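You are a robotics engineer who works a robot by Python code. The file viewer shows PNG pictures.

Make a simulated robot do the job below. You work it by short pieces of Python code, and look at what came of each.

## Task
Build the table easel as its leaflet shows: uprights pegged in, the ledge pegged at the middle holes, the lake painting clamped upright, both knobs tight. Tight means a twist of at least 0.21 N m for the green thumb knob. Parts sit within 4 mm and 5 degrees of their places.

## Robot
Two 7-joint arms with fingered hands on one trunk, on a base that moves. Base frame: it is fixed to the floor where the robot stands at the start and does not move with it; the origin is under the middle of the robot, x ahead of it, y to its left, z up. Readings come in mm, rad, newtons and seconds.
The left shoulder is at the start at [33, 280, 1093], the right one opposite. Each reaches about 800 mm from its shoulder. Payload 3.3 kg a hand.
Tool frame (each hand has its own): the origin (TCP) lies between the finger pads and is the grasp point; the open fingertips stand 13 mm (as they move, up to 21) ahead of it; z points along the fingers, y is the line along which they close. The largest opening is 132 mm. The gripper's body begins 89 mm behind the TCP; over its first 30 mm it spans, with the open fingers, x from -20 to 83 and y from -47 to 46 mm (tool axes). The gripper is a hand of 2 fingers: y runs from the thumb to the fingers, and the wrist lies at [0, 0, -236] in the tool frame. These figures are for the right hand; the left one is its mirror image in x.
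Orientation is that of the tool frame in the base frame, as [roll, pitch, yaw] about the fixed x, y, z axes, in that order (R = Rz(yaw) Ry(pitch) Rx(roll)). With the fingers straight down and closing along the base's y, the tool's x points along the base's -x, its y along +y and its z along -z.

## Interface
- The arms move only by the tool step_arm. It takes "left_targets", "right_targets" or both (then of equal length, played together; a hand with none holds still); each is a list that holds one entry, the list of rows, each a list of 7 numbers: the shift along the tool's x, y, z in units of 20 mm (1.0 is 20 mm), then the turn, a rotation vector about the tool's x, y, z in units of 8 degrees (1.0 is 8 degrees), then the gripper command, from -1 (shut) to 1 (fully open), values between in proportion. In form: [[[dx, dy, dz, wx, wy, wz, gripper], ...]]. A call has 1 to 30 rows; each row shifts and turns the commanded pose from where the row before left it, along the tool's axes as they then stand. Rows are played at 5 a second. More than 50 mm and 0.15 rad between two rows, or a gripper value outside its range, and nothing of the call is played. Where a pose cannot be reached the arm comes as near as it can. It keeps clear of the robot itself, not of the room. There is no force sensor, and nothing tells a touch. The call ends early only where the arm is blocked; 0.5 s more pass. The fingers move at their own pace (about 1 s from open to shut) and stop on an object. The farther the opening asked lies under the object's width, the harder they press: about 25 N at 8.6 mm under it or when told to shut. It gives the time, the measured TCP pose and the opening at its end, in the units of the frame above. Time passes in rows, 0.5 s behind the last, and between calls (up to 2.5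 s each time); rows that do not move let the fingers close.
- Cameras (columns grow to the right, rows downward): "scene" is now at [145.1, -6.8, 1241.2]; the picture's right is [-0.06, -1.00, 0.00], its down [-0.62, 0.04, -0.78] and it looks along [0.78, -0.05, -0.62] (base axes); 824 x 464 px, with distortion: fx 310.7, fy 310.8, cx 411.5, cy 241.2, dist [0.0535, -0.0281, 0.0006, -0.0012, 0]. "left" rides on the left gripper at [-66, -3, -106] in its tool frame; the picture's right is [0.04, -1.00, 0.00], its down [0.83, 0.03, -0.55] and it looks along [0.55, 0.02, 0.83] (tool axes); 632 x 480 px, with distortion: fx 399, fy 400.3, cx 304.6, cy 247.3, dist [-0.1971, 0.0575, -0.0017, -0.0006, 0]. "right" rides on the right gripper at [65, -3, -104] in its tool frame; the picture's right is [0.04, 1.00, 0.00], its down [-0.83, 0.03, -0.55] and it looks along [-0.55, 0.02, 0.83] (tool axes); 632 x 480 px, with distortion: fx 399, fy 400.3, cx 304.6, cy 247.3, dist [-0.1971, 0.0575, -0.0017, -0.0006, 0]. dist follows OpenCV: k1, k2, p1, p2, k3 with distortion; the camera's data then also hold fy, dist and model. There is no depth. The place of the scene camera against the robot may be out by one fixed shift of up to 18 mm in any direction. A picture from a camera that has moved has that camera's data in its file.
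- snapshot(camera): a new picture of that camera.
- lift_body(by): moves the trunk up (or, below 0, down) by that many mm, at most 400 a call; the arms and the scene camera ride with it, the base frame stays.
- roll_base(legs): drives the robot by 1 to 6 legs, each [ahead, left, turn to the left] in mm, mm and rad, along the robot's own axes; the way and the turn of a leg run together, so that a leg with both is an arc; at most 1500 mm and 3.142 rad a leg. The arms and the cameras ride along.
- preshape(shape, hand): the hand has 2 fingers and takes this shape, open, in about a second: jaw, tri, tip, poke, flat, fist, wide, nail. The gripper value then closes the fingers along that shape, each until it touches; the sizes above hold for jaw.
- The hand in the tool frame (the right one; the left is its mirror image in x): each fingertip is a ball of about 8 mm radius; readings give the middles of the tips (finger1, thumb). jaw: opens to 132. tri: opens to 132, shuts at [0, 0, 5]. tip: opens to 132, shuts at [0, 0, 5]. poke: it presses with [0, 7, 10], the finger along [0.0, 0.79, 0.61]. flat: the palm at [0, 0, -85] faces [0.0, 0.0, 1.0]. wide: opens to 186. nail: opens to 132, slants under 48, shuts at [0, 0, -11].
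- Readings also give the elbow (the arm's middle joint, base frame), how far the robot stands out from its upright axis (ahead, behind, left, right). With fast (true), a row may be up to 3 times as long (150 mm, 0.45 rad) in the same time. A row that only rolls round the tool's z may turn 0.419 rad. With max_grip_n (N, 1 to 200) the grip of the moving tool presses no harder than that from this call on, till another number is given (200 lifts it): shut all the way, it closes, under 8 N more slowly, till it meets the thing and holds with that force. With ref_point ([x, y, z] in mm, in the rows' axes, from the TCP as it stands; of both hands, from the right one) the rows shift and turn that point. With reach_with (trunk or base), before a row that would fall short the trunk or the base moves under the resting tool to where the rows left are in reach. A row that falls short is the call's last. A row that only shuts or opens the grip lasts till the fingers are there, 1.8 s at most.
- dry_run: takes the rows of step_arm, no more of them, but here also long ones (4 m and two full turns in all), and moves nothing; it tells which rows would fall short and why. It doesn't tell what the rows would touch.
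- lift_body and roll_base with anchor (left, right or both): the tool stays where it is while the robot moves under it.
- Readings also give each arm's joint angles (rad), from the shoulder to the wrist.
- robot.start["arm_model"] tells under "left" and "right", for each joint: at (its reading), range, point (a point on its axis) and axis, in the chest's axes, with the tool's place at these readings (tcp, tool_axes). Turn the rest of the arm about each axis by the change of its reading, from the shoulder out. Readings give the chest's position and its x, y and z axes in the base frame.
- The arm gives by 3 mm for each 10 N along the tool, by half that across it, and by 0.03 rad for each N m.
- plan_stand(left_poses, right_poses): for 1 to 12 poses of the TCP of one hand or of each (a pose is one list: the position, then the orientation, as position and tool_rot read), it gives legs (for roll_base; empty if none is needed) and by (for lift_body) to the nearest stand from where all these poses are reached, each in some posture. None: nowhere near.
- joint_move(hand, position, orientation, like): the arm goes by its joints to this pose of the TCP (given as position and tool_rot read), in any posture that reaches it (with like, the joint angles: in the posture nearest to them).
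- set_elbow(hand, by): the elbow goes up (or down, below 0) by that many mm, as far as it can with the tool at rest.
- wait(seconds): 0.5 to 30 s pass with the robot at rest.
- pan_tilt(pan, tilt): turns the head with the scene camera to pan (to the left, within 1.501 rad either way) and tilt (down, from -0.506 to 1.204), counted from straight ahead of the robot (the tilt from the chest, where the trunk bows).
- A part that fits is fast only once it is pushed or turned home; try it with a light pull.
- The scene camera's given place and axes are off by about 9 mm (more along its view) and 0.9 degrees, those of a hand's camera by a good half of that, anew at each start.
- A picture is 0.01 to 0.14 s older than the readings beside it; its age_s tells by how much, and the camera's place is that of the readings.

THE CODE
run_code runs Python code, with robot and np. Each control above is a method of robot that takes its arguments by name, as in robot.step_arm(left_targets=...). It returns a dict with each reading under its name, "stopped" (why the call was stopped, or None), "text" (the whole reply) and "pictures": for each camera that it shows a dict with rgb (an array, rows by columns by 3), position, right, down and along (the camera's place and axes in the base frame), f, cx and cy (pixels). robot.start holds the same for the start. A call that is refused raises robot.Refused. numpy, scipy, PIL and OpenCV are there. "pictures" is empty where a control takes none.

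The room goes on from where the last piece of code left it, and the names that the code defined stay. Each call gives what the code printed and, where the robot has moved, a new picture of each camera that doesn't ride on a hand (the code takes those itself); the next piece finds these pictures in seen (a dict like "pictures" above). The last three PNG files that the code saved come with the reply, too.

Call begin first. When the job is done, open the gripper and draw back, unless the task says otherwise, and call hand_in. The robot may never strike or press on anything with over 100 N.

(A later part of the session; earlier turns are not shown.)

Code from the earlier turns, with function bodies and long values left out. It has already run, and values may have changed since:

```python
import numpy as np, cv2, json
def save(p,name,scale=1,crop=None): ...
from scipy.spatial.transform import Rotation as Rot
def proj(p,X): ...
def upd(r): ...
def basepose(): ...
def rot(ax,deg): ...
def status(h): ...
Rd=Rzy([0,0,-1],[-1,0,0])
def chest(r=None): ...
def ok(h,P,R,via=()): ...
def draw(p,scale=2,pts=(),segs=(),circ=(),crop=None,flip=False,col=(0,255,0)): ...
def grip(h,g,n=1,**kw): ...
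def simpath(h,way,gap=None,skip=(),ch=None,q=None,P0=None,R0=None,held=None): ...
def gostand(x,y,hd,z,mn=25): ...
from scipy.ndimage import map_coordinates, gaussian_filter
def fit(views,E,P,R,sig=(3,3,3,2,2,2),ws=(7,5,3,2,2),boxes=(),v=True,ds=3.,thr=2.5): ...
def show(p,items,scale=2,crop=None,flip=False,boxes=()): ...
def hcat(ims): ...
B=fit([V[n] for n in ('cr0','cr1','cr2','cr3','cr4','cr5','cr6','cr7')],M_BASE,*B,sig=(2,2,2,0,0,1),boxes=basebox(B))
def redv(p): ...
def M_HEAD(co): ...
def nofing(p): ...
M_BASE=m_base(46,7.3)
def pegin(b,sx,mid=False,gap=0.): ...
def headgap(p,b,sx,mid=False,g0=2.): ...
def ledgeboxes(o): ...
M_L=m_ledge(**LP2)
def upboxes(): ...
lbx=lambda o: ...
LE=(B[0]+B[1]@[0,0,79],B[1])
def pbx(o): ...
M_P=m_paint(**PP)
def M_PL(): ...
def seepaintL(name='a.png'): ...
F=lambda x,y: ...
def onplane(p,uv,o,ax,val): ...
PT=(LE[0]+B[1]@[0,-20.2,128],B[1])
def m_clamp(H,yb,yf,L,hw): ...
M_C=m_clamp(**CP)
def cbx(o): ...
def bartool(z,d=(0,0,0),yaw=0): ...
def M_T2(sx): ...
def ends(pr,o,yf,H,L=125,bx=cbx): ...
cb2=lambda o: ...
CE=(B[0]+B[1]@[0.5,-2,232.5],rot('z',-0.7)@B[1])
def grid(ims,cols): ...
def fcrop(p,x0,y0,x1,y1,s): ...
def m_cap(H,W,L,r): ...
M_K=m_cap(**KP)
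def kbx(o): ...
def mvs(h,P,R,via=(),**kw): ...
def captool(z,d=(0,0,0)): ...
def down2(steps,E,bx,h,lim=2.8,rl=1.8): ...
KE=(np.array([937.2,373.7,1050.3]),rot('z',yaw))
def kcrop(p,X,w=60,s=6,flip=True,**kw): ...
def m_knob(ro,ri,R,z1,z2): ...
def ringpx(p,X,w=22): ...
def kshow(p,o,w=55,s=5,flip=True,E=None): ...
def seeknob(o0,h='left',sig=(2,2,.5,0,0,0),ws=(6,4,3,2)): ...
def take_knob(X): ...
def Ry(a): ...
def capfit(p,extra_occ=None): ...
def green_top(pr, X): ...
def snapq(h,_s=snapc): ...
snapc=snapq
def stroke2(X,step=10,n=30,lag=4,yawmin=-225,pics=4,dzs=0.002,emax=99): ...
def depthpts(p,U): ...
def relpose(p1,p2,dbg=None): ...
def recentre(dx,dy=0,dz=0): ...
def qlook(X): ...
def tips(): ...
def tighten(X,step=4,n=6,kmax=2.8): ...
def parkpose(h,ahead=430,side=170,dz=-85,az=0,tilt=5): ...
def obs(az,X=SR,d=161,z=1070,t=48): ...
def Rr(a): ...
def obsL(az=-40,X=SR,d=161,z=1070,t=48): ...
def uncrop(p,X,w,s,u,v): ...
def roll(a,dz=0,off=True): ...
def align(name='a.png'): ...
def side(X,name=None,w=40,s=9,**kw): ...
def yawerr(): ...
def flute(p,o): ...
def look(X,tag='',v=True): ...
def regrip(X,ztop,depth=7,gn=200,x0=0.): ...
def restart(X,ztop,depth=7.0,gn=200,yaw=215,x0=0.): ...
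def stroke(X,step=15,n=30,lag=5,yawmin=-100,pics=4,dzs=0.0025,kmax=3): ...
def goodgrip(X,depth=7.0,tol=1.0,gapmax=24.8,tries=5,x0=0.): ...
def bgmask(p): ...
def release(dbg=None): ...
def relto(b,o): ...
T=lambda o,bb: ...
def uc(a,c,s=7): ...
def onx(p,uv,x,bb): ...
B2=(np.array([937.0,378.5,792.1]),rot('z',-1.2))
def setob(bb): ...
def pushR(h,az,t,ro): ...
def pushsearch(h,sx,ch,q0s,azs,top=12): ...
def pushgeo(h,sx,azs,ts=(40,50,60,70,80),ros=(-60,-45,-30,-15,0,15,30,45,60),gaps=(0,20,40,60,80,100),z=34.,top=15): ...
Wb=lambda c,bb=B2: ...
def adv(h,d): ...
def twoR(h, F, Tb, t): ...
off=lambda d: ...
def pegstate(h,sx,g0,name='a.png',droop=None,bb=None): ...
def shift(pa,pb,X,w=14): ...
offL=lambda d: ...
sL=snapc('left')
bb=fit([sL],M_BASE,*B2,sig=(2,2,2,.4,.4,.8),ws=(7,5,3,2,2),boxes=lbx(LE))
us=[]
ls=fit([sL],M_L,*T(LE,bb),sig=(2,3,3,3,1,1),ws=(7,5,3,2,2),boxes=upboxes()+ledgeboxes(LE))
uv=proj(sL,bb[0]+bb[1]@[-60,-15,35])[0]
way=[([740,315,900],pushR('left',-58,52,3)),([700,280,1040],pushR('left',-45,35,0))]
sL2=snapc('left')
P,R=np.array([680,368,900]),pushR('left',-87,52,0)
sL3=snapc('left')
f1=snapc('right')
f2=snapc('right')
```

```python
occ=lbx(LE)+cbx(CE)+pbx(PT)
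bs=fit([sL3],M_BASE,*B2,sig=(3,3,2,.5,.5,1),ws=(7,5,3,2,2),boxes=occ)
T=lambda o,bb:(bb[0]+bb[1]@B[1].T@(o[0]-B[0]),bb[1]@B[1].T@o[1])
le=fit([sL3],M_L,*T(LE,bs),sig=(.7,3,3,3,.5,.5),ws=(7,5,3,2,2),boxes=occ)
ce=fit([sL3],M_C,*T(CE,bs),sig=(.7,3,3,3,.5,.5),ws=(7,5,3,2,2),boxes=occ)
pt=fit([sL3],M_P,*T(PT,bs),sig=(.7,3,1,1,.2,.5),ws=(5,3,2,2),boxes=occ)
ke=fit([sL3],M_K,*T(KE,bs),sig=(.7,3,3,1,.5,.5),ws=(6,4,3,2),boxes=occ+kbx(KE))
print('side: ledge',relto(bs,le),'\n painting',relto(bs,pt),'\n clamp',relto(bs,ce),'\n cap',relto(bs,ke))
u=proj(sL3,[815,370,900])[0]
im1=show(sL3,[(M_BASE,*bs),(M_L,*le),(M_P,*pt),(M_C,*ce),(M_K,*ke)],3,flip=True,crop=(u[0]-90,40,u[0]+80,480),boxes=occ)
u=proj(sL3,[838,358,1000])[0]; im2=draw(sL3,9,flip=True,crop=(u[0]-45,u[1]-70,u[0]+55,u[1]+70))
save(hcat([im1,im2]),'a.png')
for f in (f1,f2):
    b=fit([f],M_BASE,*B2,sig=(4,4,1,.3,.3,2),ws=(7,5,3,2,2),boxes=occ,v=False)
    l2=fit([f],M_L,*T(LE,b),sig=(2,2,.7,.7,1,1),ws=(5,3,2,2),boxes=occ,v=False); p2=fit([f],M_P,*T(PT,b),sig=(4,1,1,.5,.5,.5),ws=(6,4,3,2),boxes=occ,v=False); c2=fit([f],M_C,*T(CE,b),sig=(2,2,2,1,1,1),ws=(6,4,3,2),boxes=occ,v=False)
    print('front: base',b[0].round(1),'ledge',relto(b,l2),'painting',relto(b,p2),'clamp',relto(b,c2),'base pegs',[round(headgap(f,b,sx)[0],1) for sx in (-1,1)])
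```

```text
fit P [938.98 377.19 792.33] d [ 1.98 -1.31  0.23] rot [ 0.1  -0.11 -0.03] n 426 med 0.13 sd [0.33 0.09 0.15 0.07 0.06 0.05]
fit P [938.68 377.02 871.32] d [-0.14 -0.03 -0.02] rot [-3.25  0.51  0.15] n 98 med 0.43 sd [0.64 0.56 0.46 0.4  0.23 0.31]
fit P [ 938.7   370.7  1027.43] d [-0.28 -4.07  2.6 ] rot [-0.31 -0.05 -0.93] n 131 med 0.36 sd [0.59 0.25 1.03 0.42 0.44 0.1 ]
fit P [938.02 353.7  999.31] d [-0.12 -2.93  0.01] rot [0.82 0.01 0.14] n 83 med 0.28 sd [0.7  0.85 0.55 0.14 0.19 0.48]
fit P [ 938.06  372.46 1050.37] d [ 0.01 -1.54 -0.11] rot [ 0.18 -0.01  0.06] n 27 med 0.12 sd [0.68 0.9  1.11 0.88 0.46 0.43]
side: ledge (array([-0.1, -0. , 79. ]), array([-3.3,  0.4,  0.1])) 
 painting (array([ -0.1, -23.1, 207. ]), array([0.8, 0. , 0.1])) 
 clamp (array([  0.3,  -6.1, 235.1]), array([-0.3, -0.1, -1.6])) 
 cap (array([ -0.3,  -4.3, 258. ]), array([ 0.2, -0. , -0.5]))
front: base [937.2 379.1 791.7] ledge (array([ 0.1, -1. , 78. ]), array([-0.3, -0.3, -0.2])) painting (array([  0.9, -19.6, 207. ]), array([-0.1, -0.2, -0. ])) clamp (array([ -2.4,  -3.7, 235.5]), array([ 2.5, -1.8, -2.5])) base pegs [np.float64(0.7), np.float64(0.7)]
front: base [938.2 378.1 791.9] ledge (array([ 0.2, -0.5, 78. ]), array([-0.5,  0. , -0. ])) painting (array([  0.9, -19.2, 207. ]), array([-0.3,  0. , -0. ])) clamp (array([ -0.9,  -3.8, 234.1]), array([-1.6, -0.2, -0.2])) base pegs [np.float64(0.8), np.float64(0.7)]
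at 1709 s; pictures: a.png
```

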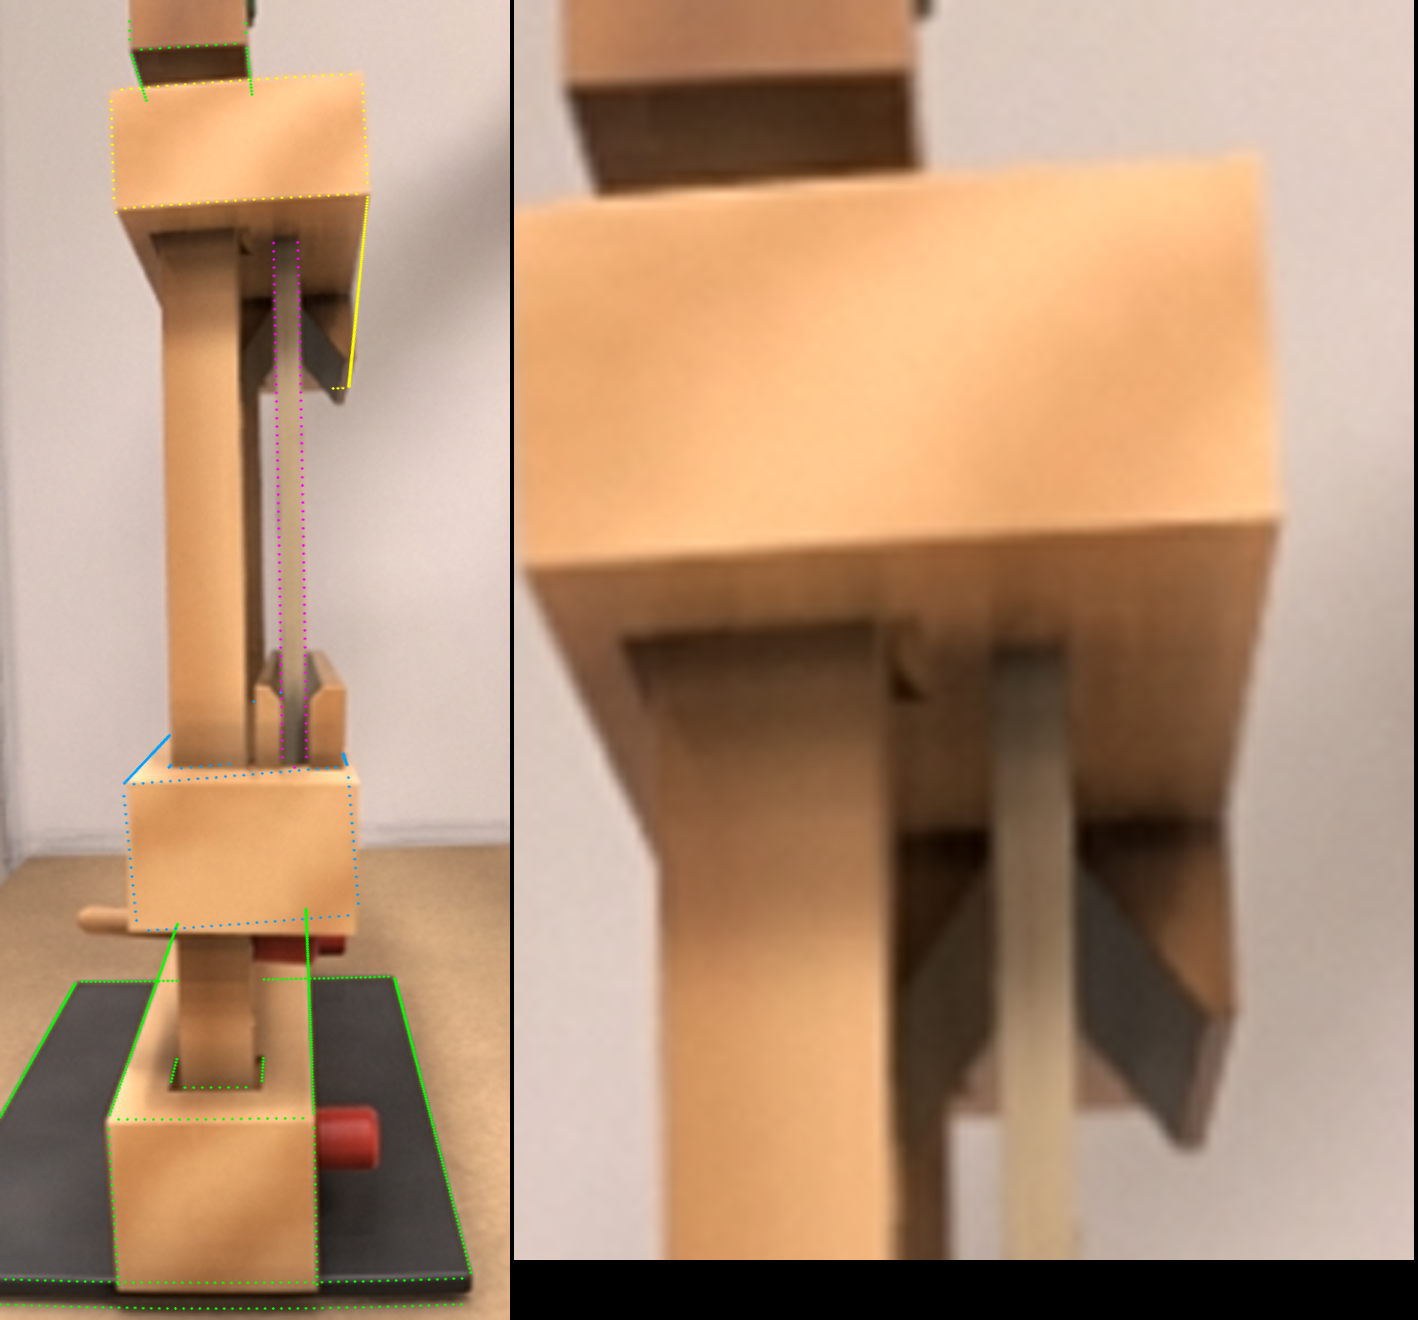

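```python
def edge(p,bb,x,z,y0,w=4,dz=3):
    ys=np.arange(y0-w,y0+w,.05); im=gaussian_filter(p['rgb'].astype(float),(.6,.6,0)); v=0
    for zz in np.linspace(z-dz,z+dz,7):
        uv=proj(p,np.c_[np.full(len(ys),x),ys,np.full(len(ys),zz)]@bb[1].T+bb[0]); v=v+np.stack([map_coordinates(im[...,c],[uv[:,1],uv[:,0]],order=1) for c in range(3)],1)
    g=np.linalg.norm(np.gradient(gaussian_filter(v,(6,0)),axis=0),axis=1); g[:8]=0; g[-8:]=0; j=g.argmax(); a=slice(max(j-16,0),j+17); ww=np.clip(g[a]-g[j]*.5,0,None); return round(float((ww*ys[a]).sum()/ww.sum()),2)
for n,x,zs,ys in (('base',-125,(-40,-10),(24,-24)),('upright',-105,(8,20,100,130,160,190),(8.5,-10)),('ledge',-125,(50,70),(15,-35)),('clamp',-125,(212,228),(14,-42)),('cap',-124.7,(250,),(10,-16))):
    for z in zs: print(n,z,[edge(sL3,bs,x,z,y) for y in ys])
print('painting',[(z,edge(sL3,bs,-100,z,-19,2.5),edge(sL3,bs,-100,z,-25,2.5)) for z in (110,140,165)])
# room's corner as a plumb line
for z in (800,900,1000,1100,1200): print(z,edge(sL3,(np.zeros(3),np.eye(3)),1378,z,551,25,15))
print(Rot.from_matrix(bs[1]).as_euler('xyz',degrees=True))
```

```text
base -40 [24.36, -24.16]
base -10 [24.33, -24.15]
upright 8 [8.51, -9.61]
upright 20 [8.56, -13.05]
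upright 100 [7.66, -10.55]
upright 130 [7.29, -11.07]
upright 160 [6.87, -11.34]
upright 190 [7.14, -11.9]
ledge 50 [16.83, -34.57]
ledge 70 [15.59, -35.29]
clamp 212 [14.19, -42.07]
clamp 228 [14.48, -41.73]
cap 250 [9.96, -18.29]
painting [(110, -18.87, -25.12), (140, -18.88, -25.47), (165, -17.09, -25.57)]
800 552.26
900 552.24
1000 551.12
1100 558.29
1200 557.5
[ 0.102 -0.11  -1.226]
at 1709 s; pictures: none, as the robot has not moved
```

```python
def edgez(p,bb,x,y,z0,w=4,dy=1.5):
    zs=np.arange(z0-w,z0+w,.05); im=gaussian_filter(p['rgb'].astype(float),(.6,.6,0)); v=0
    for yy in np.linspace(y-dy,y+dy,5):
        uv=proj(p,np.c_[np.full(len(zs),x),np.full(len(zs),yy),zs]@bb[1].T+bb[0]); v=v+np.stack([map_coordinates(im[...,c],[uv[:,1],uv[:,0]],order=1) for c in range(3)],1)
    g=np.linalg.norm(np.gradient(gaussian_filter(v,(6,0)),axis=0),axis=1); g[:8]=0; g[-8:]=0; j=g.argmax(); a=slice(max(j-16,0),j+17); ww=np.clip(g[a]-g[j]*.5,0,None); return round(float((ww*zs[a]).sum()/ww.sum()),2)
print('base top',edgez(sL3,bs,-125,0,0))
print('ledge bottom',[edgez(sL3,bs,-125,y,44) for y in (10,-5,-30)],'top',[edgez(sL3,bs,-125,y,77,3) for y in (10,-5,-30)])
print('clamp bottom',[edgez(sL3,bs,-125,y,207) for y in (10,-22,-38)],'top',[edgez(sL3,bs,-125,y,235) for y in (12,-22,-38)])
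print('painting top',edgez(sL3,bs,-99.3,-22.8,206,3,1),'cap bottom',edgez(sL3,bs,-124.7,-3,244))
P,R=np.array([752,362,975]),pushR('left',-86,52,0); print(simpath('left',[(P,R)]))
mvs('left',P,R,minh=20,mina=30); sL4=snapc('left'); print(sL4['position'])
u=proj(sL4,[838,362,1000])[0]; save(hcat([draw(sL4,2,flip=True,crop=(150,0,480,480)),draw(sL4,8,flip=True,crop=(u[0]-55,u[1]-60,u[0]+60,u[1]+60))]),'a.png')
```

```text
base top -1.23
ledge bottom [45.32, 44.7, 43.6] top [79.12, 78.58, 77.95]
clamp bottom [206.46, 207.05, 207.39] top [234.59, 235.3, 235.56]
painting top 206.78 cap bottom 244.08
{'hand': [('clamp', 67.2, 0), ('upL', 88.0, 9), ('paint', 91.0, 0)], 'arm': [('lid', 89.5, 14), ('wall', 142.5, 14)], 'err': np.float64(0.0), 'margin': np.float64(0.4), 'q': array([ 1.576,  0.375, -1.938,  0.963, -0.422,  0.752, -0.399])}
left at [752.  361.3 975.2] dev [-0.  -0.7  0.2] [7. 0. 3.] gap 130.3 q [ 1.58  0.41 -1.92  1.03 -0.43  0.71 -0.4 ] arm [('lid', 142.2, 14)]
[623.089 352.056 985.499]
at 1710 s; pictures: scene, a.png
```

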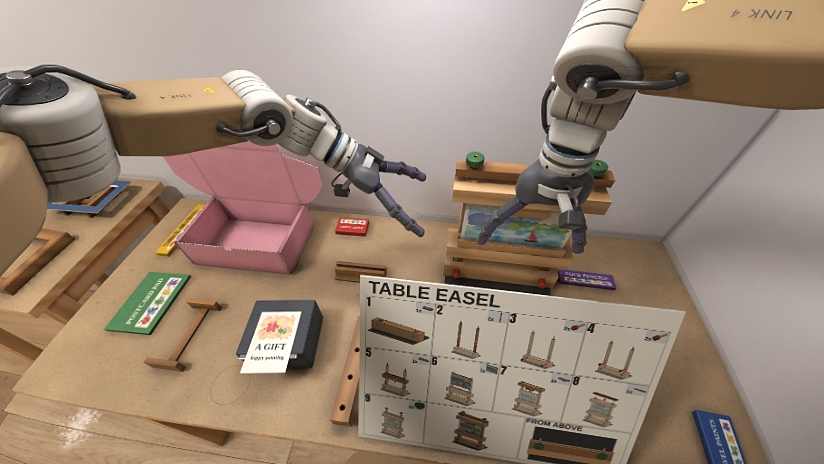

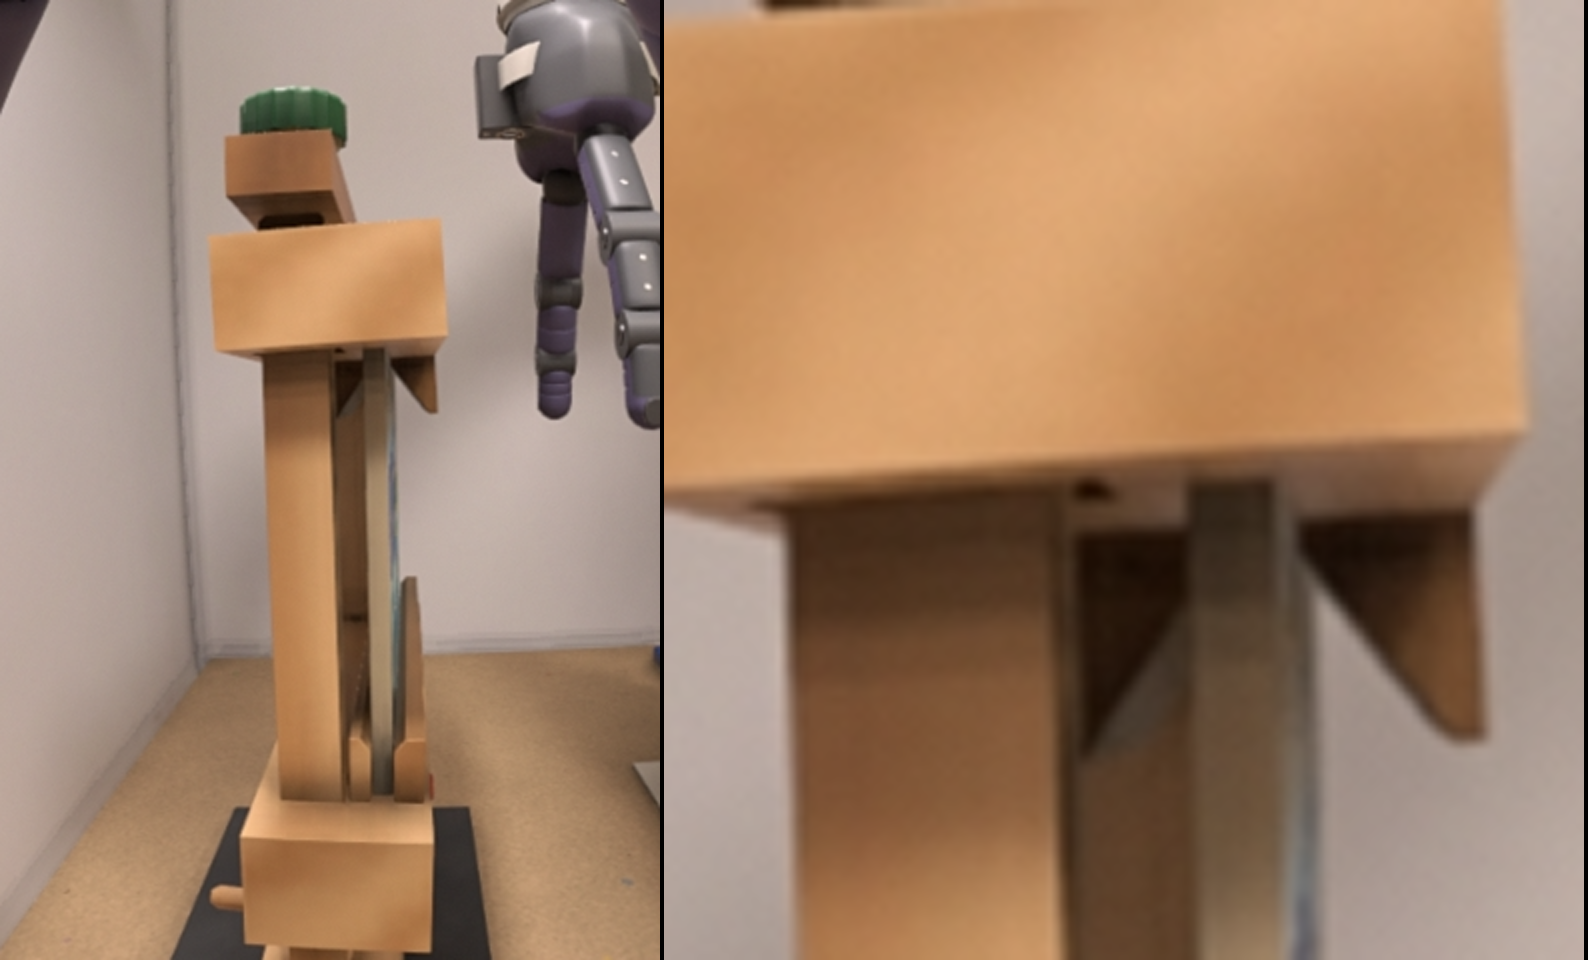

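```python
PL,RL=parkpose('left',400,200,-110,-10,5); via=[([700,320,1060],pushR('left',-60,35,0))]
print(simpath('left',via+[(PL,RL)])); mvs('left',PL,RL,via=via,minh=20,mina=30)
P,R=np.array([1130,325,870]),pushR('right',72,25,0)
via=[([938,268,1090],Rd),([1080,270,1110],Rr(40)),([1130,300,1080],R)]
P2,R2=np.array([1100,322,815]),pushR('right',64,50,0)
print(ok('right',P2,R2,via=via+[(P,R)])[1][:200].split('\n')[0],simpath('right',via+[(P,R),(P2,R2)]))
```

```text
{'hand': [('clamp', 69.6, 0), ('leaf', 84.6, 3), ('cap', 91.0, 9)], 'arm': [('lamp', 118.7, 12), ('lid', 157.0, 14)], 'err': np.float64(0.0), 'margin': np.float64(0.0), 'q': array([ 2.293,  0.373, -1.871,  1.665, -1.466,  0.563,  1.058])}
left at [ 619.1  217.1 1125.1] dev [-1.4 -1.8  0.1] [-1.  1.  3.] gap 130.3 q [ 2.43  0.35 -2.07  1.74 -1.25  0.65  1.14] arm [('lamp', 128.2, 13)]
every row is in reach {'hand': [('clamp', 52.3, 13), ('pencils', 53.5, 9), ('leaf', 57.4, 3)], 'arm': [('wallR', 63.2, 12), ('leaf', 96.6, 11)], 'err': np.float64(0.0), 'margin': np.float64(0.0), 'q': array([ 1.222,  0.603, -2.101,  0.723,  0.016,  0.838, -0.372])}
at 1714 s; pictures: scene
```

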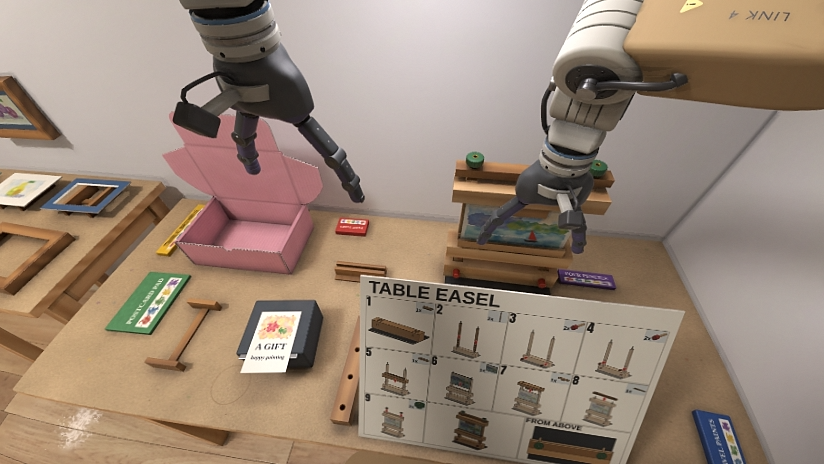

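```python
mvs('right',P,R,via=via,minh=20,mina=30)
mvs('right',P2,R2,step=12,astep=4,minh=20,mina=30)
p,bb,tb,face,im=pegstate('right',1,1,None,droop=2); sR=p
u=proj(p,[1032,362,828])[0]
save(draw(p,2,flip=True),'a.png'); save(hcat([draw(p,8,flip=True,crop=(u[0]-70,u[1]-45,u[0]+50,u[1]+45)),im]),'b.png')
```

```text
right at [1134.   324.9  871. ] dev [ 4.  -0.1  1. ] [ 6. -0. -1.] gap 131.2 q [ 1.6   0.49 -2.23  0.82 -0.69  0.74 -0.67] arm [('wallR', 99.9, 14)]
right at [1097.   320.5  816.7] dev [-3.  -1.5  1.7] [-3. -4. -2.] gap 131.2 q [ 1.2   0.65 -1.86  0.79 -0.31  0.77 -0.64] arm [('wallR', 66.5, 12)]
base [937.9 378.5 791.1] front [ 126.9 -118.8   21.4] rear [190.5  16.7  20.2] face [ 94.9 -24.7  37. ] gap -0.1 lag [-1.  -1.3  1.4] 131.2
at 1723 s; pictures: scene, a.png, b.png
```

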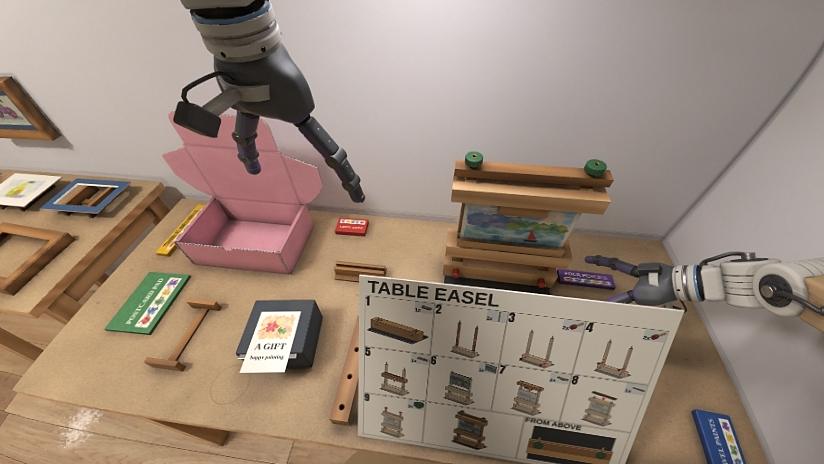

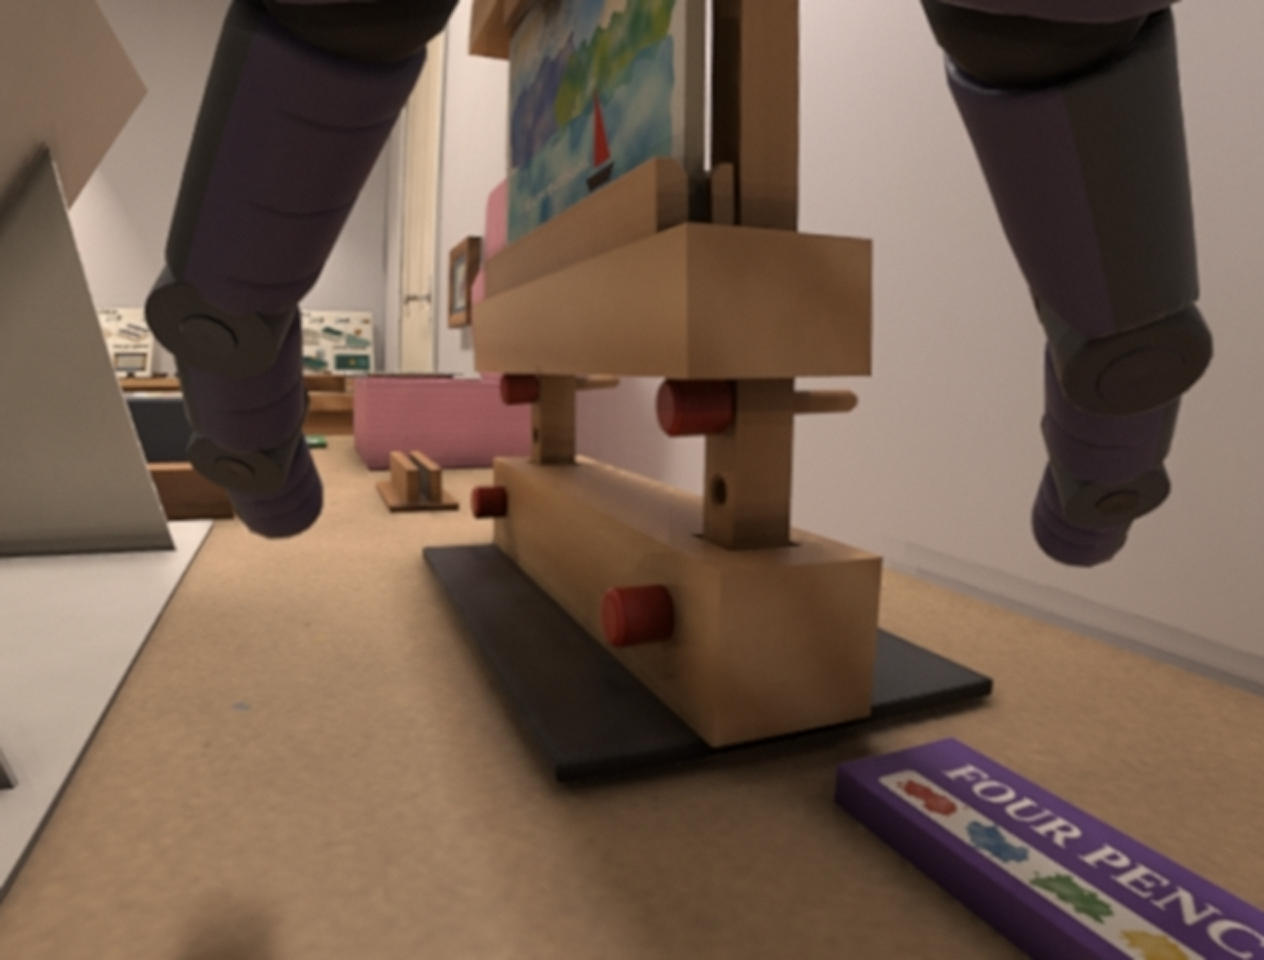

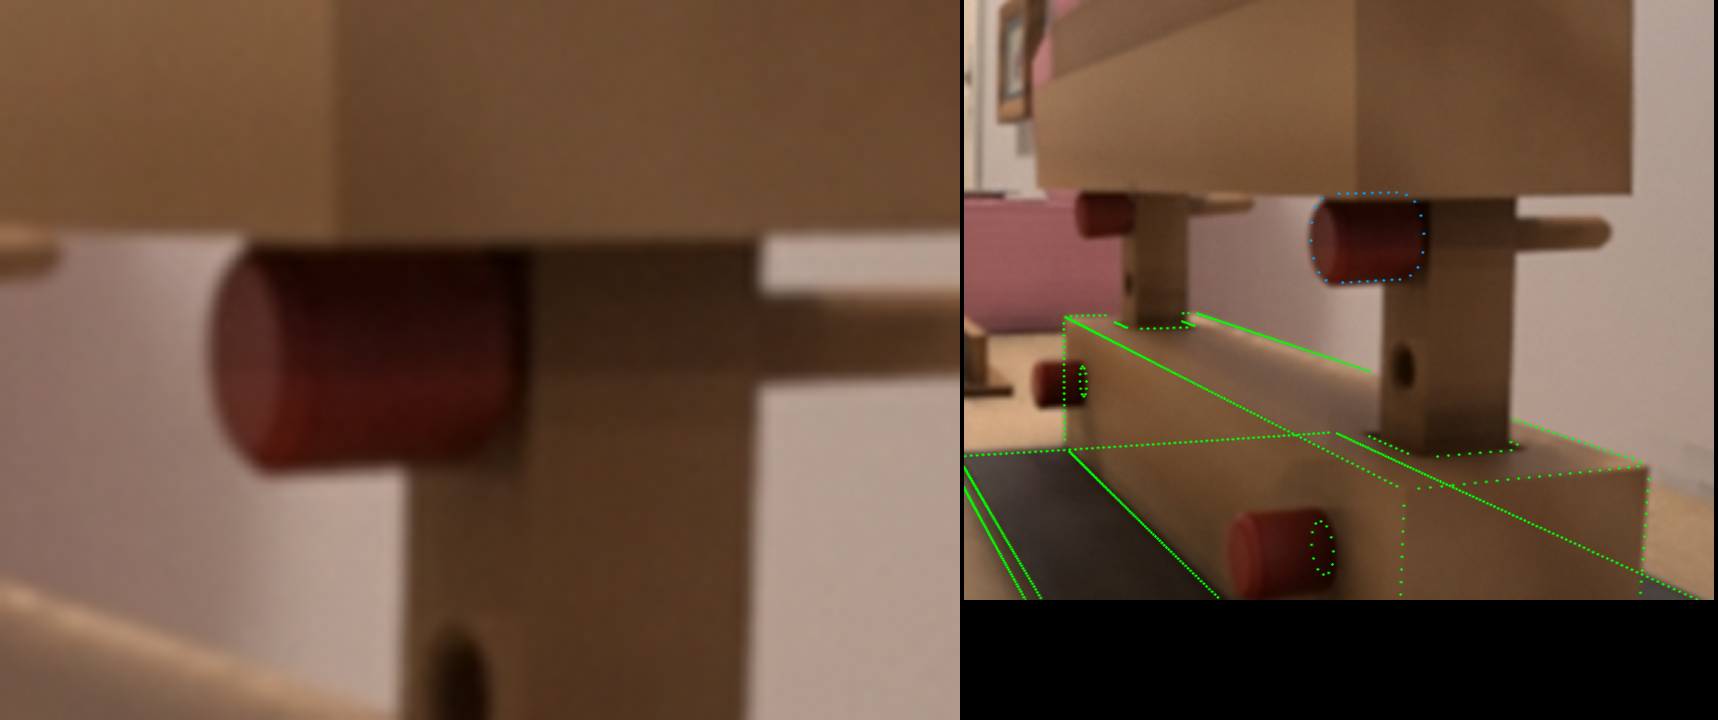

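```python
mvs('right',P,R,step=12,astep=4,minh=20,mina=30)
mvs('right',[1090,290,1115],Rr(30),via=[([1130,300,1080],R)],minh=20,mina=30)
ims=[]
for X,ref in ((np.array([1032.3,371.8,1068.3]),4.7),(np.array([842.7,375.8,1068.3]),3.9)):
    Pk=X+[0,-22,42]; Rk=rot('x',8)@Rr(0)
    k_=ok('right',Pk,Rk); 
    if not k_[0]: print(k_[1][:200]); Rk=rot('x',15)@Rr(25)
    mvs('right',Pk,Rk,minh=15,mina=25,v=False)
    p,o,k=seeknob((X,np.eye(3)),h='right',sig=(4,4,1,0,0,0),ws=(10,6,3,2)); print('flute',flute(p,o),'when tightened',ref); ims.append(kshow(p,o,w=60,s=5))
save(hcat(ims),'a.png')
```

```text
right at [1130.3  327.2  869.7] dev [ 0.3  2.2 -0.3] [1. 6. 2.] gap 131.2 q [ 1.59  0.47 -2.23  0.78 -0.69  0.76 -0.67] arm [('wallR', 103.9, 14)]
right at [1088.8  289.8 1114.1] dev [-1.2 -0.2 -0.9] [-1. -2. -2.] gap 131.2 q [ 2.19  0.03 -2.53  0.81 -1.38  1.05 -0.02] arm [('lamp', 96.2, 12)]
right hand would fall short: row 2, 3 (row 2: joint 3 at its end (1 is at the shoulder); short by 7.0 mm and 0.052 rad; another posture of the arm reaches the last pose; with reach_with the robot look
knob top [1033.2  373.3 1068.6] in tool from ball [-10.42  -5.02  42.15] axis [-0.236 -0.115 -0.965]
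flute (4.0, -0.2, 0.65) when tightened 4.7
right hand would fall short: row 2, 3, 4 (row 2: the arm would meet the robot's body; short by 18.0 mm and 0.035 rad; no clear posture reaches the last pose from here; it does with the base 71.0 mm ah
Traceback (most recent call last):
  File "code331", line 8, in <module>
    mvs('right',Pk,Rk,minh=15,mina=25,v=False)
    ~~~^^^^^^^^^^^^^^^^^^^^^^^^^^^^^^^^^^^^^^^
  File "code204", line 3, in mvs
    if not k[0]: raise Exception('dry run: '+k[1][:200])
                 ^^^^^^^^^^^^^^^^^^^^^^^^^^^^^^^^^^^^^^^
Exception: dry run: right hand would fall short: row 3, 4 (row 3: the arm would meet the robot's body; short by 41.0 mm and 0.0 rad; no clear posture reaches the last pose from here; it does with the base 100.0 mm ahead
at 1730 s; pictures: scene
```

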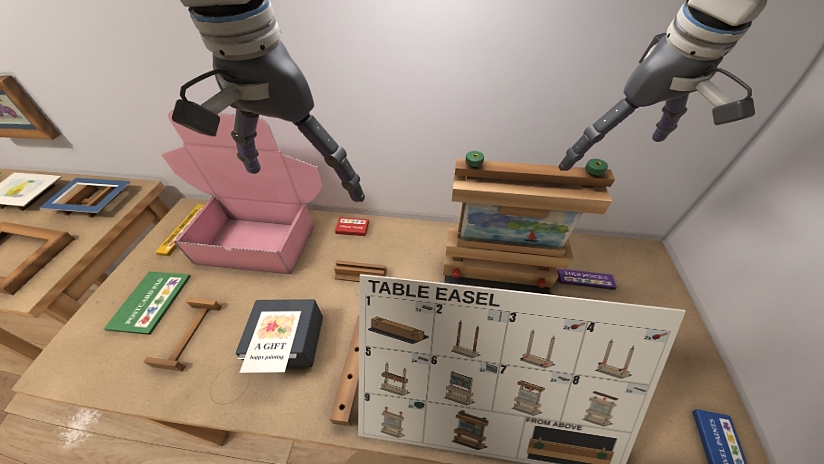

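```python
PR,RR=parkpose('right',400,230,-105,10,5); mvs('right',PR,RR,minh=15,mina=25)
X=np.array([842.7,375.8,1068.3]); done=False
for Pk,Rk in (([812,348,1105],pushR('left',-45,25,0)),([805,340,1100],pushR('left',-45,35,0)),([790,345,1095],pushR('left',-58,42,0))):
    k_=ok('left',Pk,Rk); s=simpath('left',[(Pk,Rk)]); print(k_[0],s['hand'][0],s['arm'][0])
    if k_[0] and s['hand'][0][1]>20 and s['arm'][0][1]>25:
        mvs('left',Pk,Rk); done=True; break
if done:
    H='left'; p,o,k=seeknob((X,np.eye(3)),h='left',sig=(4,4,1,0,0,0),ws=(10,6,3,2)); print('flute',flute(p,o),'when tightened 3.9')
    save(hcat([ims[0],kshow(p,o,w=60,s=5)]),'a.png'); save(draw(p,2,flip=True),'b.png')
```

```text
right at [1048.8  188.3 1127.5] dev [-0.8 -2.3 -1. ] [-4.  1. -0.] gap 131.2 q [ 2.45  0.41 -2.12  1.76 -1.25  0.65  1.08] arm [('wallR', 133.0, 7)]
True ('knobL', 63.2, 0) ('lamp', 109.6, 12)
left at [ 813.7  350.3 1104.7] dev [ 1.7  2.3 -0.3] [ 2.  7. -3.] gap 130.3 q [ 2.15 -0.06 -2.11  1.09 -0.87  0.54  0.65] arm [('lamp', 109.7, 12)]
knob top [ 841.7  376.1 1069.5] in tool from ball [20.72  1.04 44.66] axis [ 0.42  -0.005 -0.907]
flute (6.0, -8.7, 0.6) when tightened 3.9
at 1736 s; pictures: scene, a.png, b.png
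```

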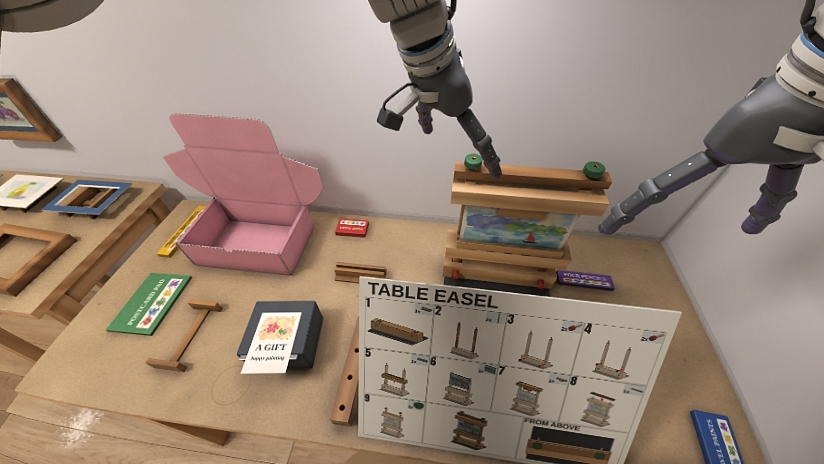

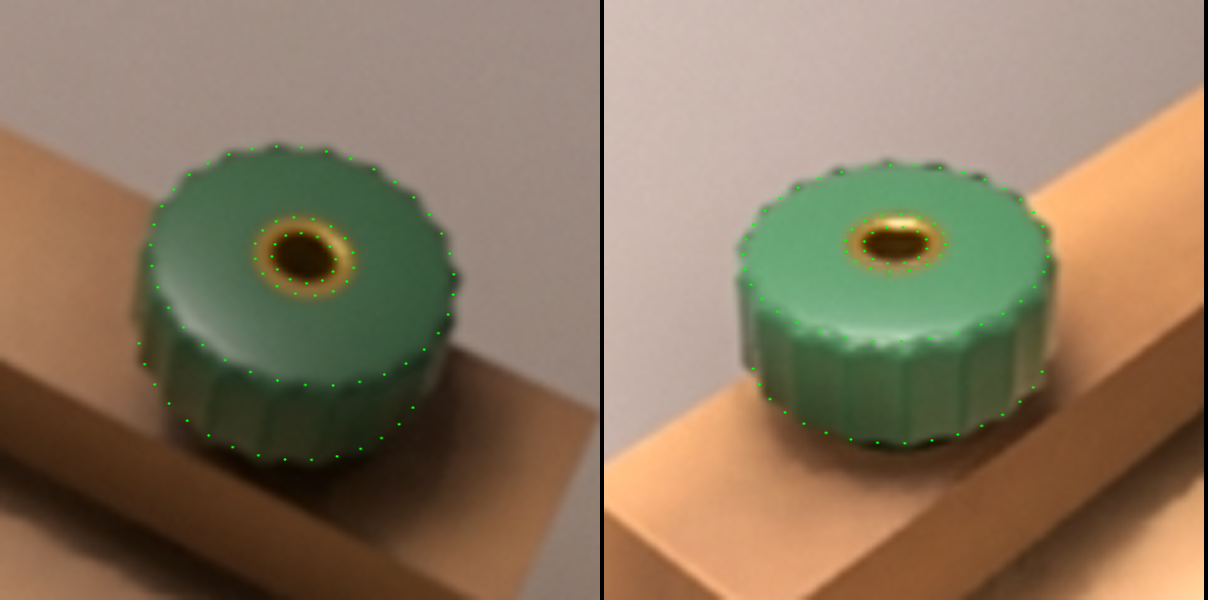

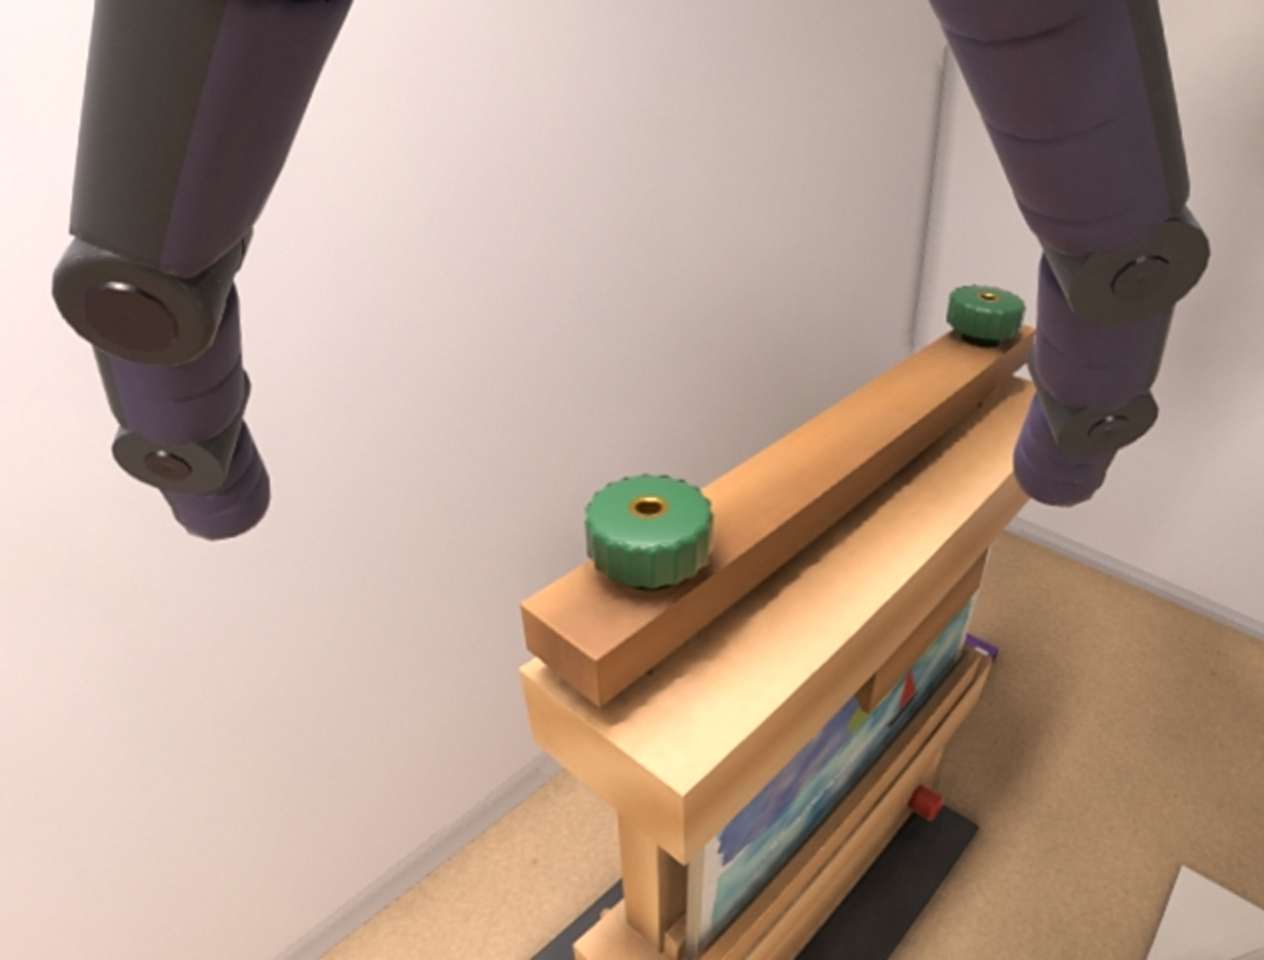

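```python
PL,RL=parkpose('left',400,200,-105,-10,5); mvs('left',PL,RL,minh=15,mina=25)
b,hd=basepose(); gostand(b[0]-10,b[1]-130,hd,chest()[0][2])
status('left'); status('right')
upd(robot.wait(seconds=2))
```

```text
left at [ 620.1  216.9 1136.7] dev [-0.4 -2.   1.4] [ 5. -6. -5.] gap 130.3 q [ 2.45  0.35 -2.08  1.73 -1.24  0.67  1.12] arm [('lamp', 121.4, 13)]
[('r:leaf', 109.1, 0), ('l:leaf', 117.6, 0), ('l:lamp', 121.0, 47), ('r:wallR', 135.8, 41)]
base (array([ 784.746, -329.416]), np.float64(86.27837141753733)) chest [ 785.983 -316.837 1239.5  ]
L [ 608.656   92.205 1134.6  ] R [1040.061   63.073 1125.9  ]
left P [ 608.7   92.2 1134.6] z [ 0.01   0.084 -0.996] y [ 0.969 -0.246 -0.011] gap 130.3 q [2.443, 0.347, -2.089, 1.721, -1.244, 0.674, 1.115] elb [ 443.  -84. 1446.]
right P [1040.1   63.1 1125.9] z [ 0.006  0.08  -0.997] y [-0.994 -0.104 -0.015] gap 131.2 q [2.442, 0.41, -2.119, 1.752, -1.253, 0.649, 1.079] elb [1171. -136. 1438.]
at 1741 s; pictures: scene
```

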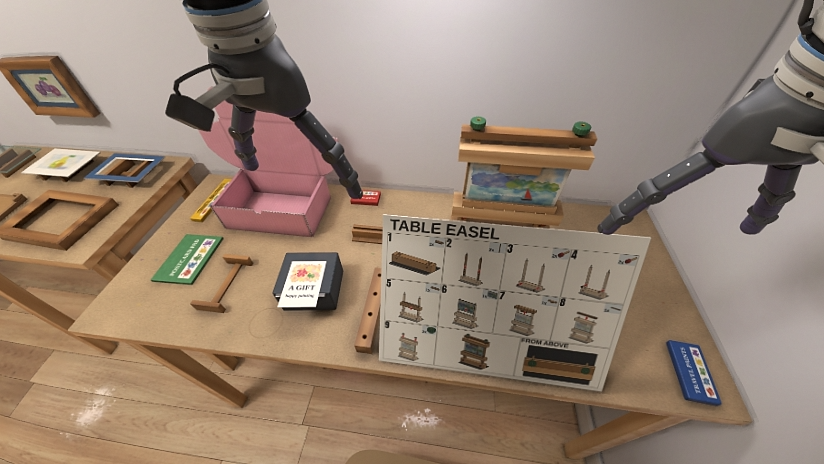

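Request:
hand_in()

```text
Handed in.
```

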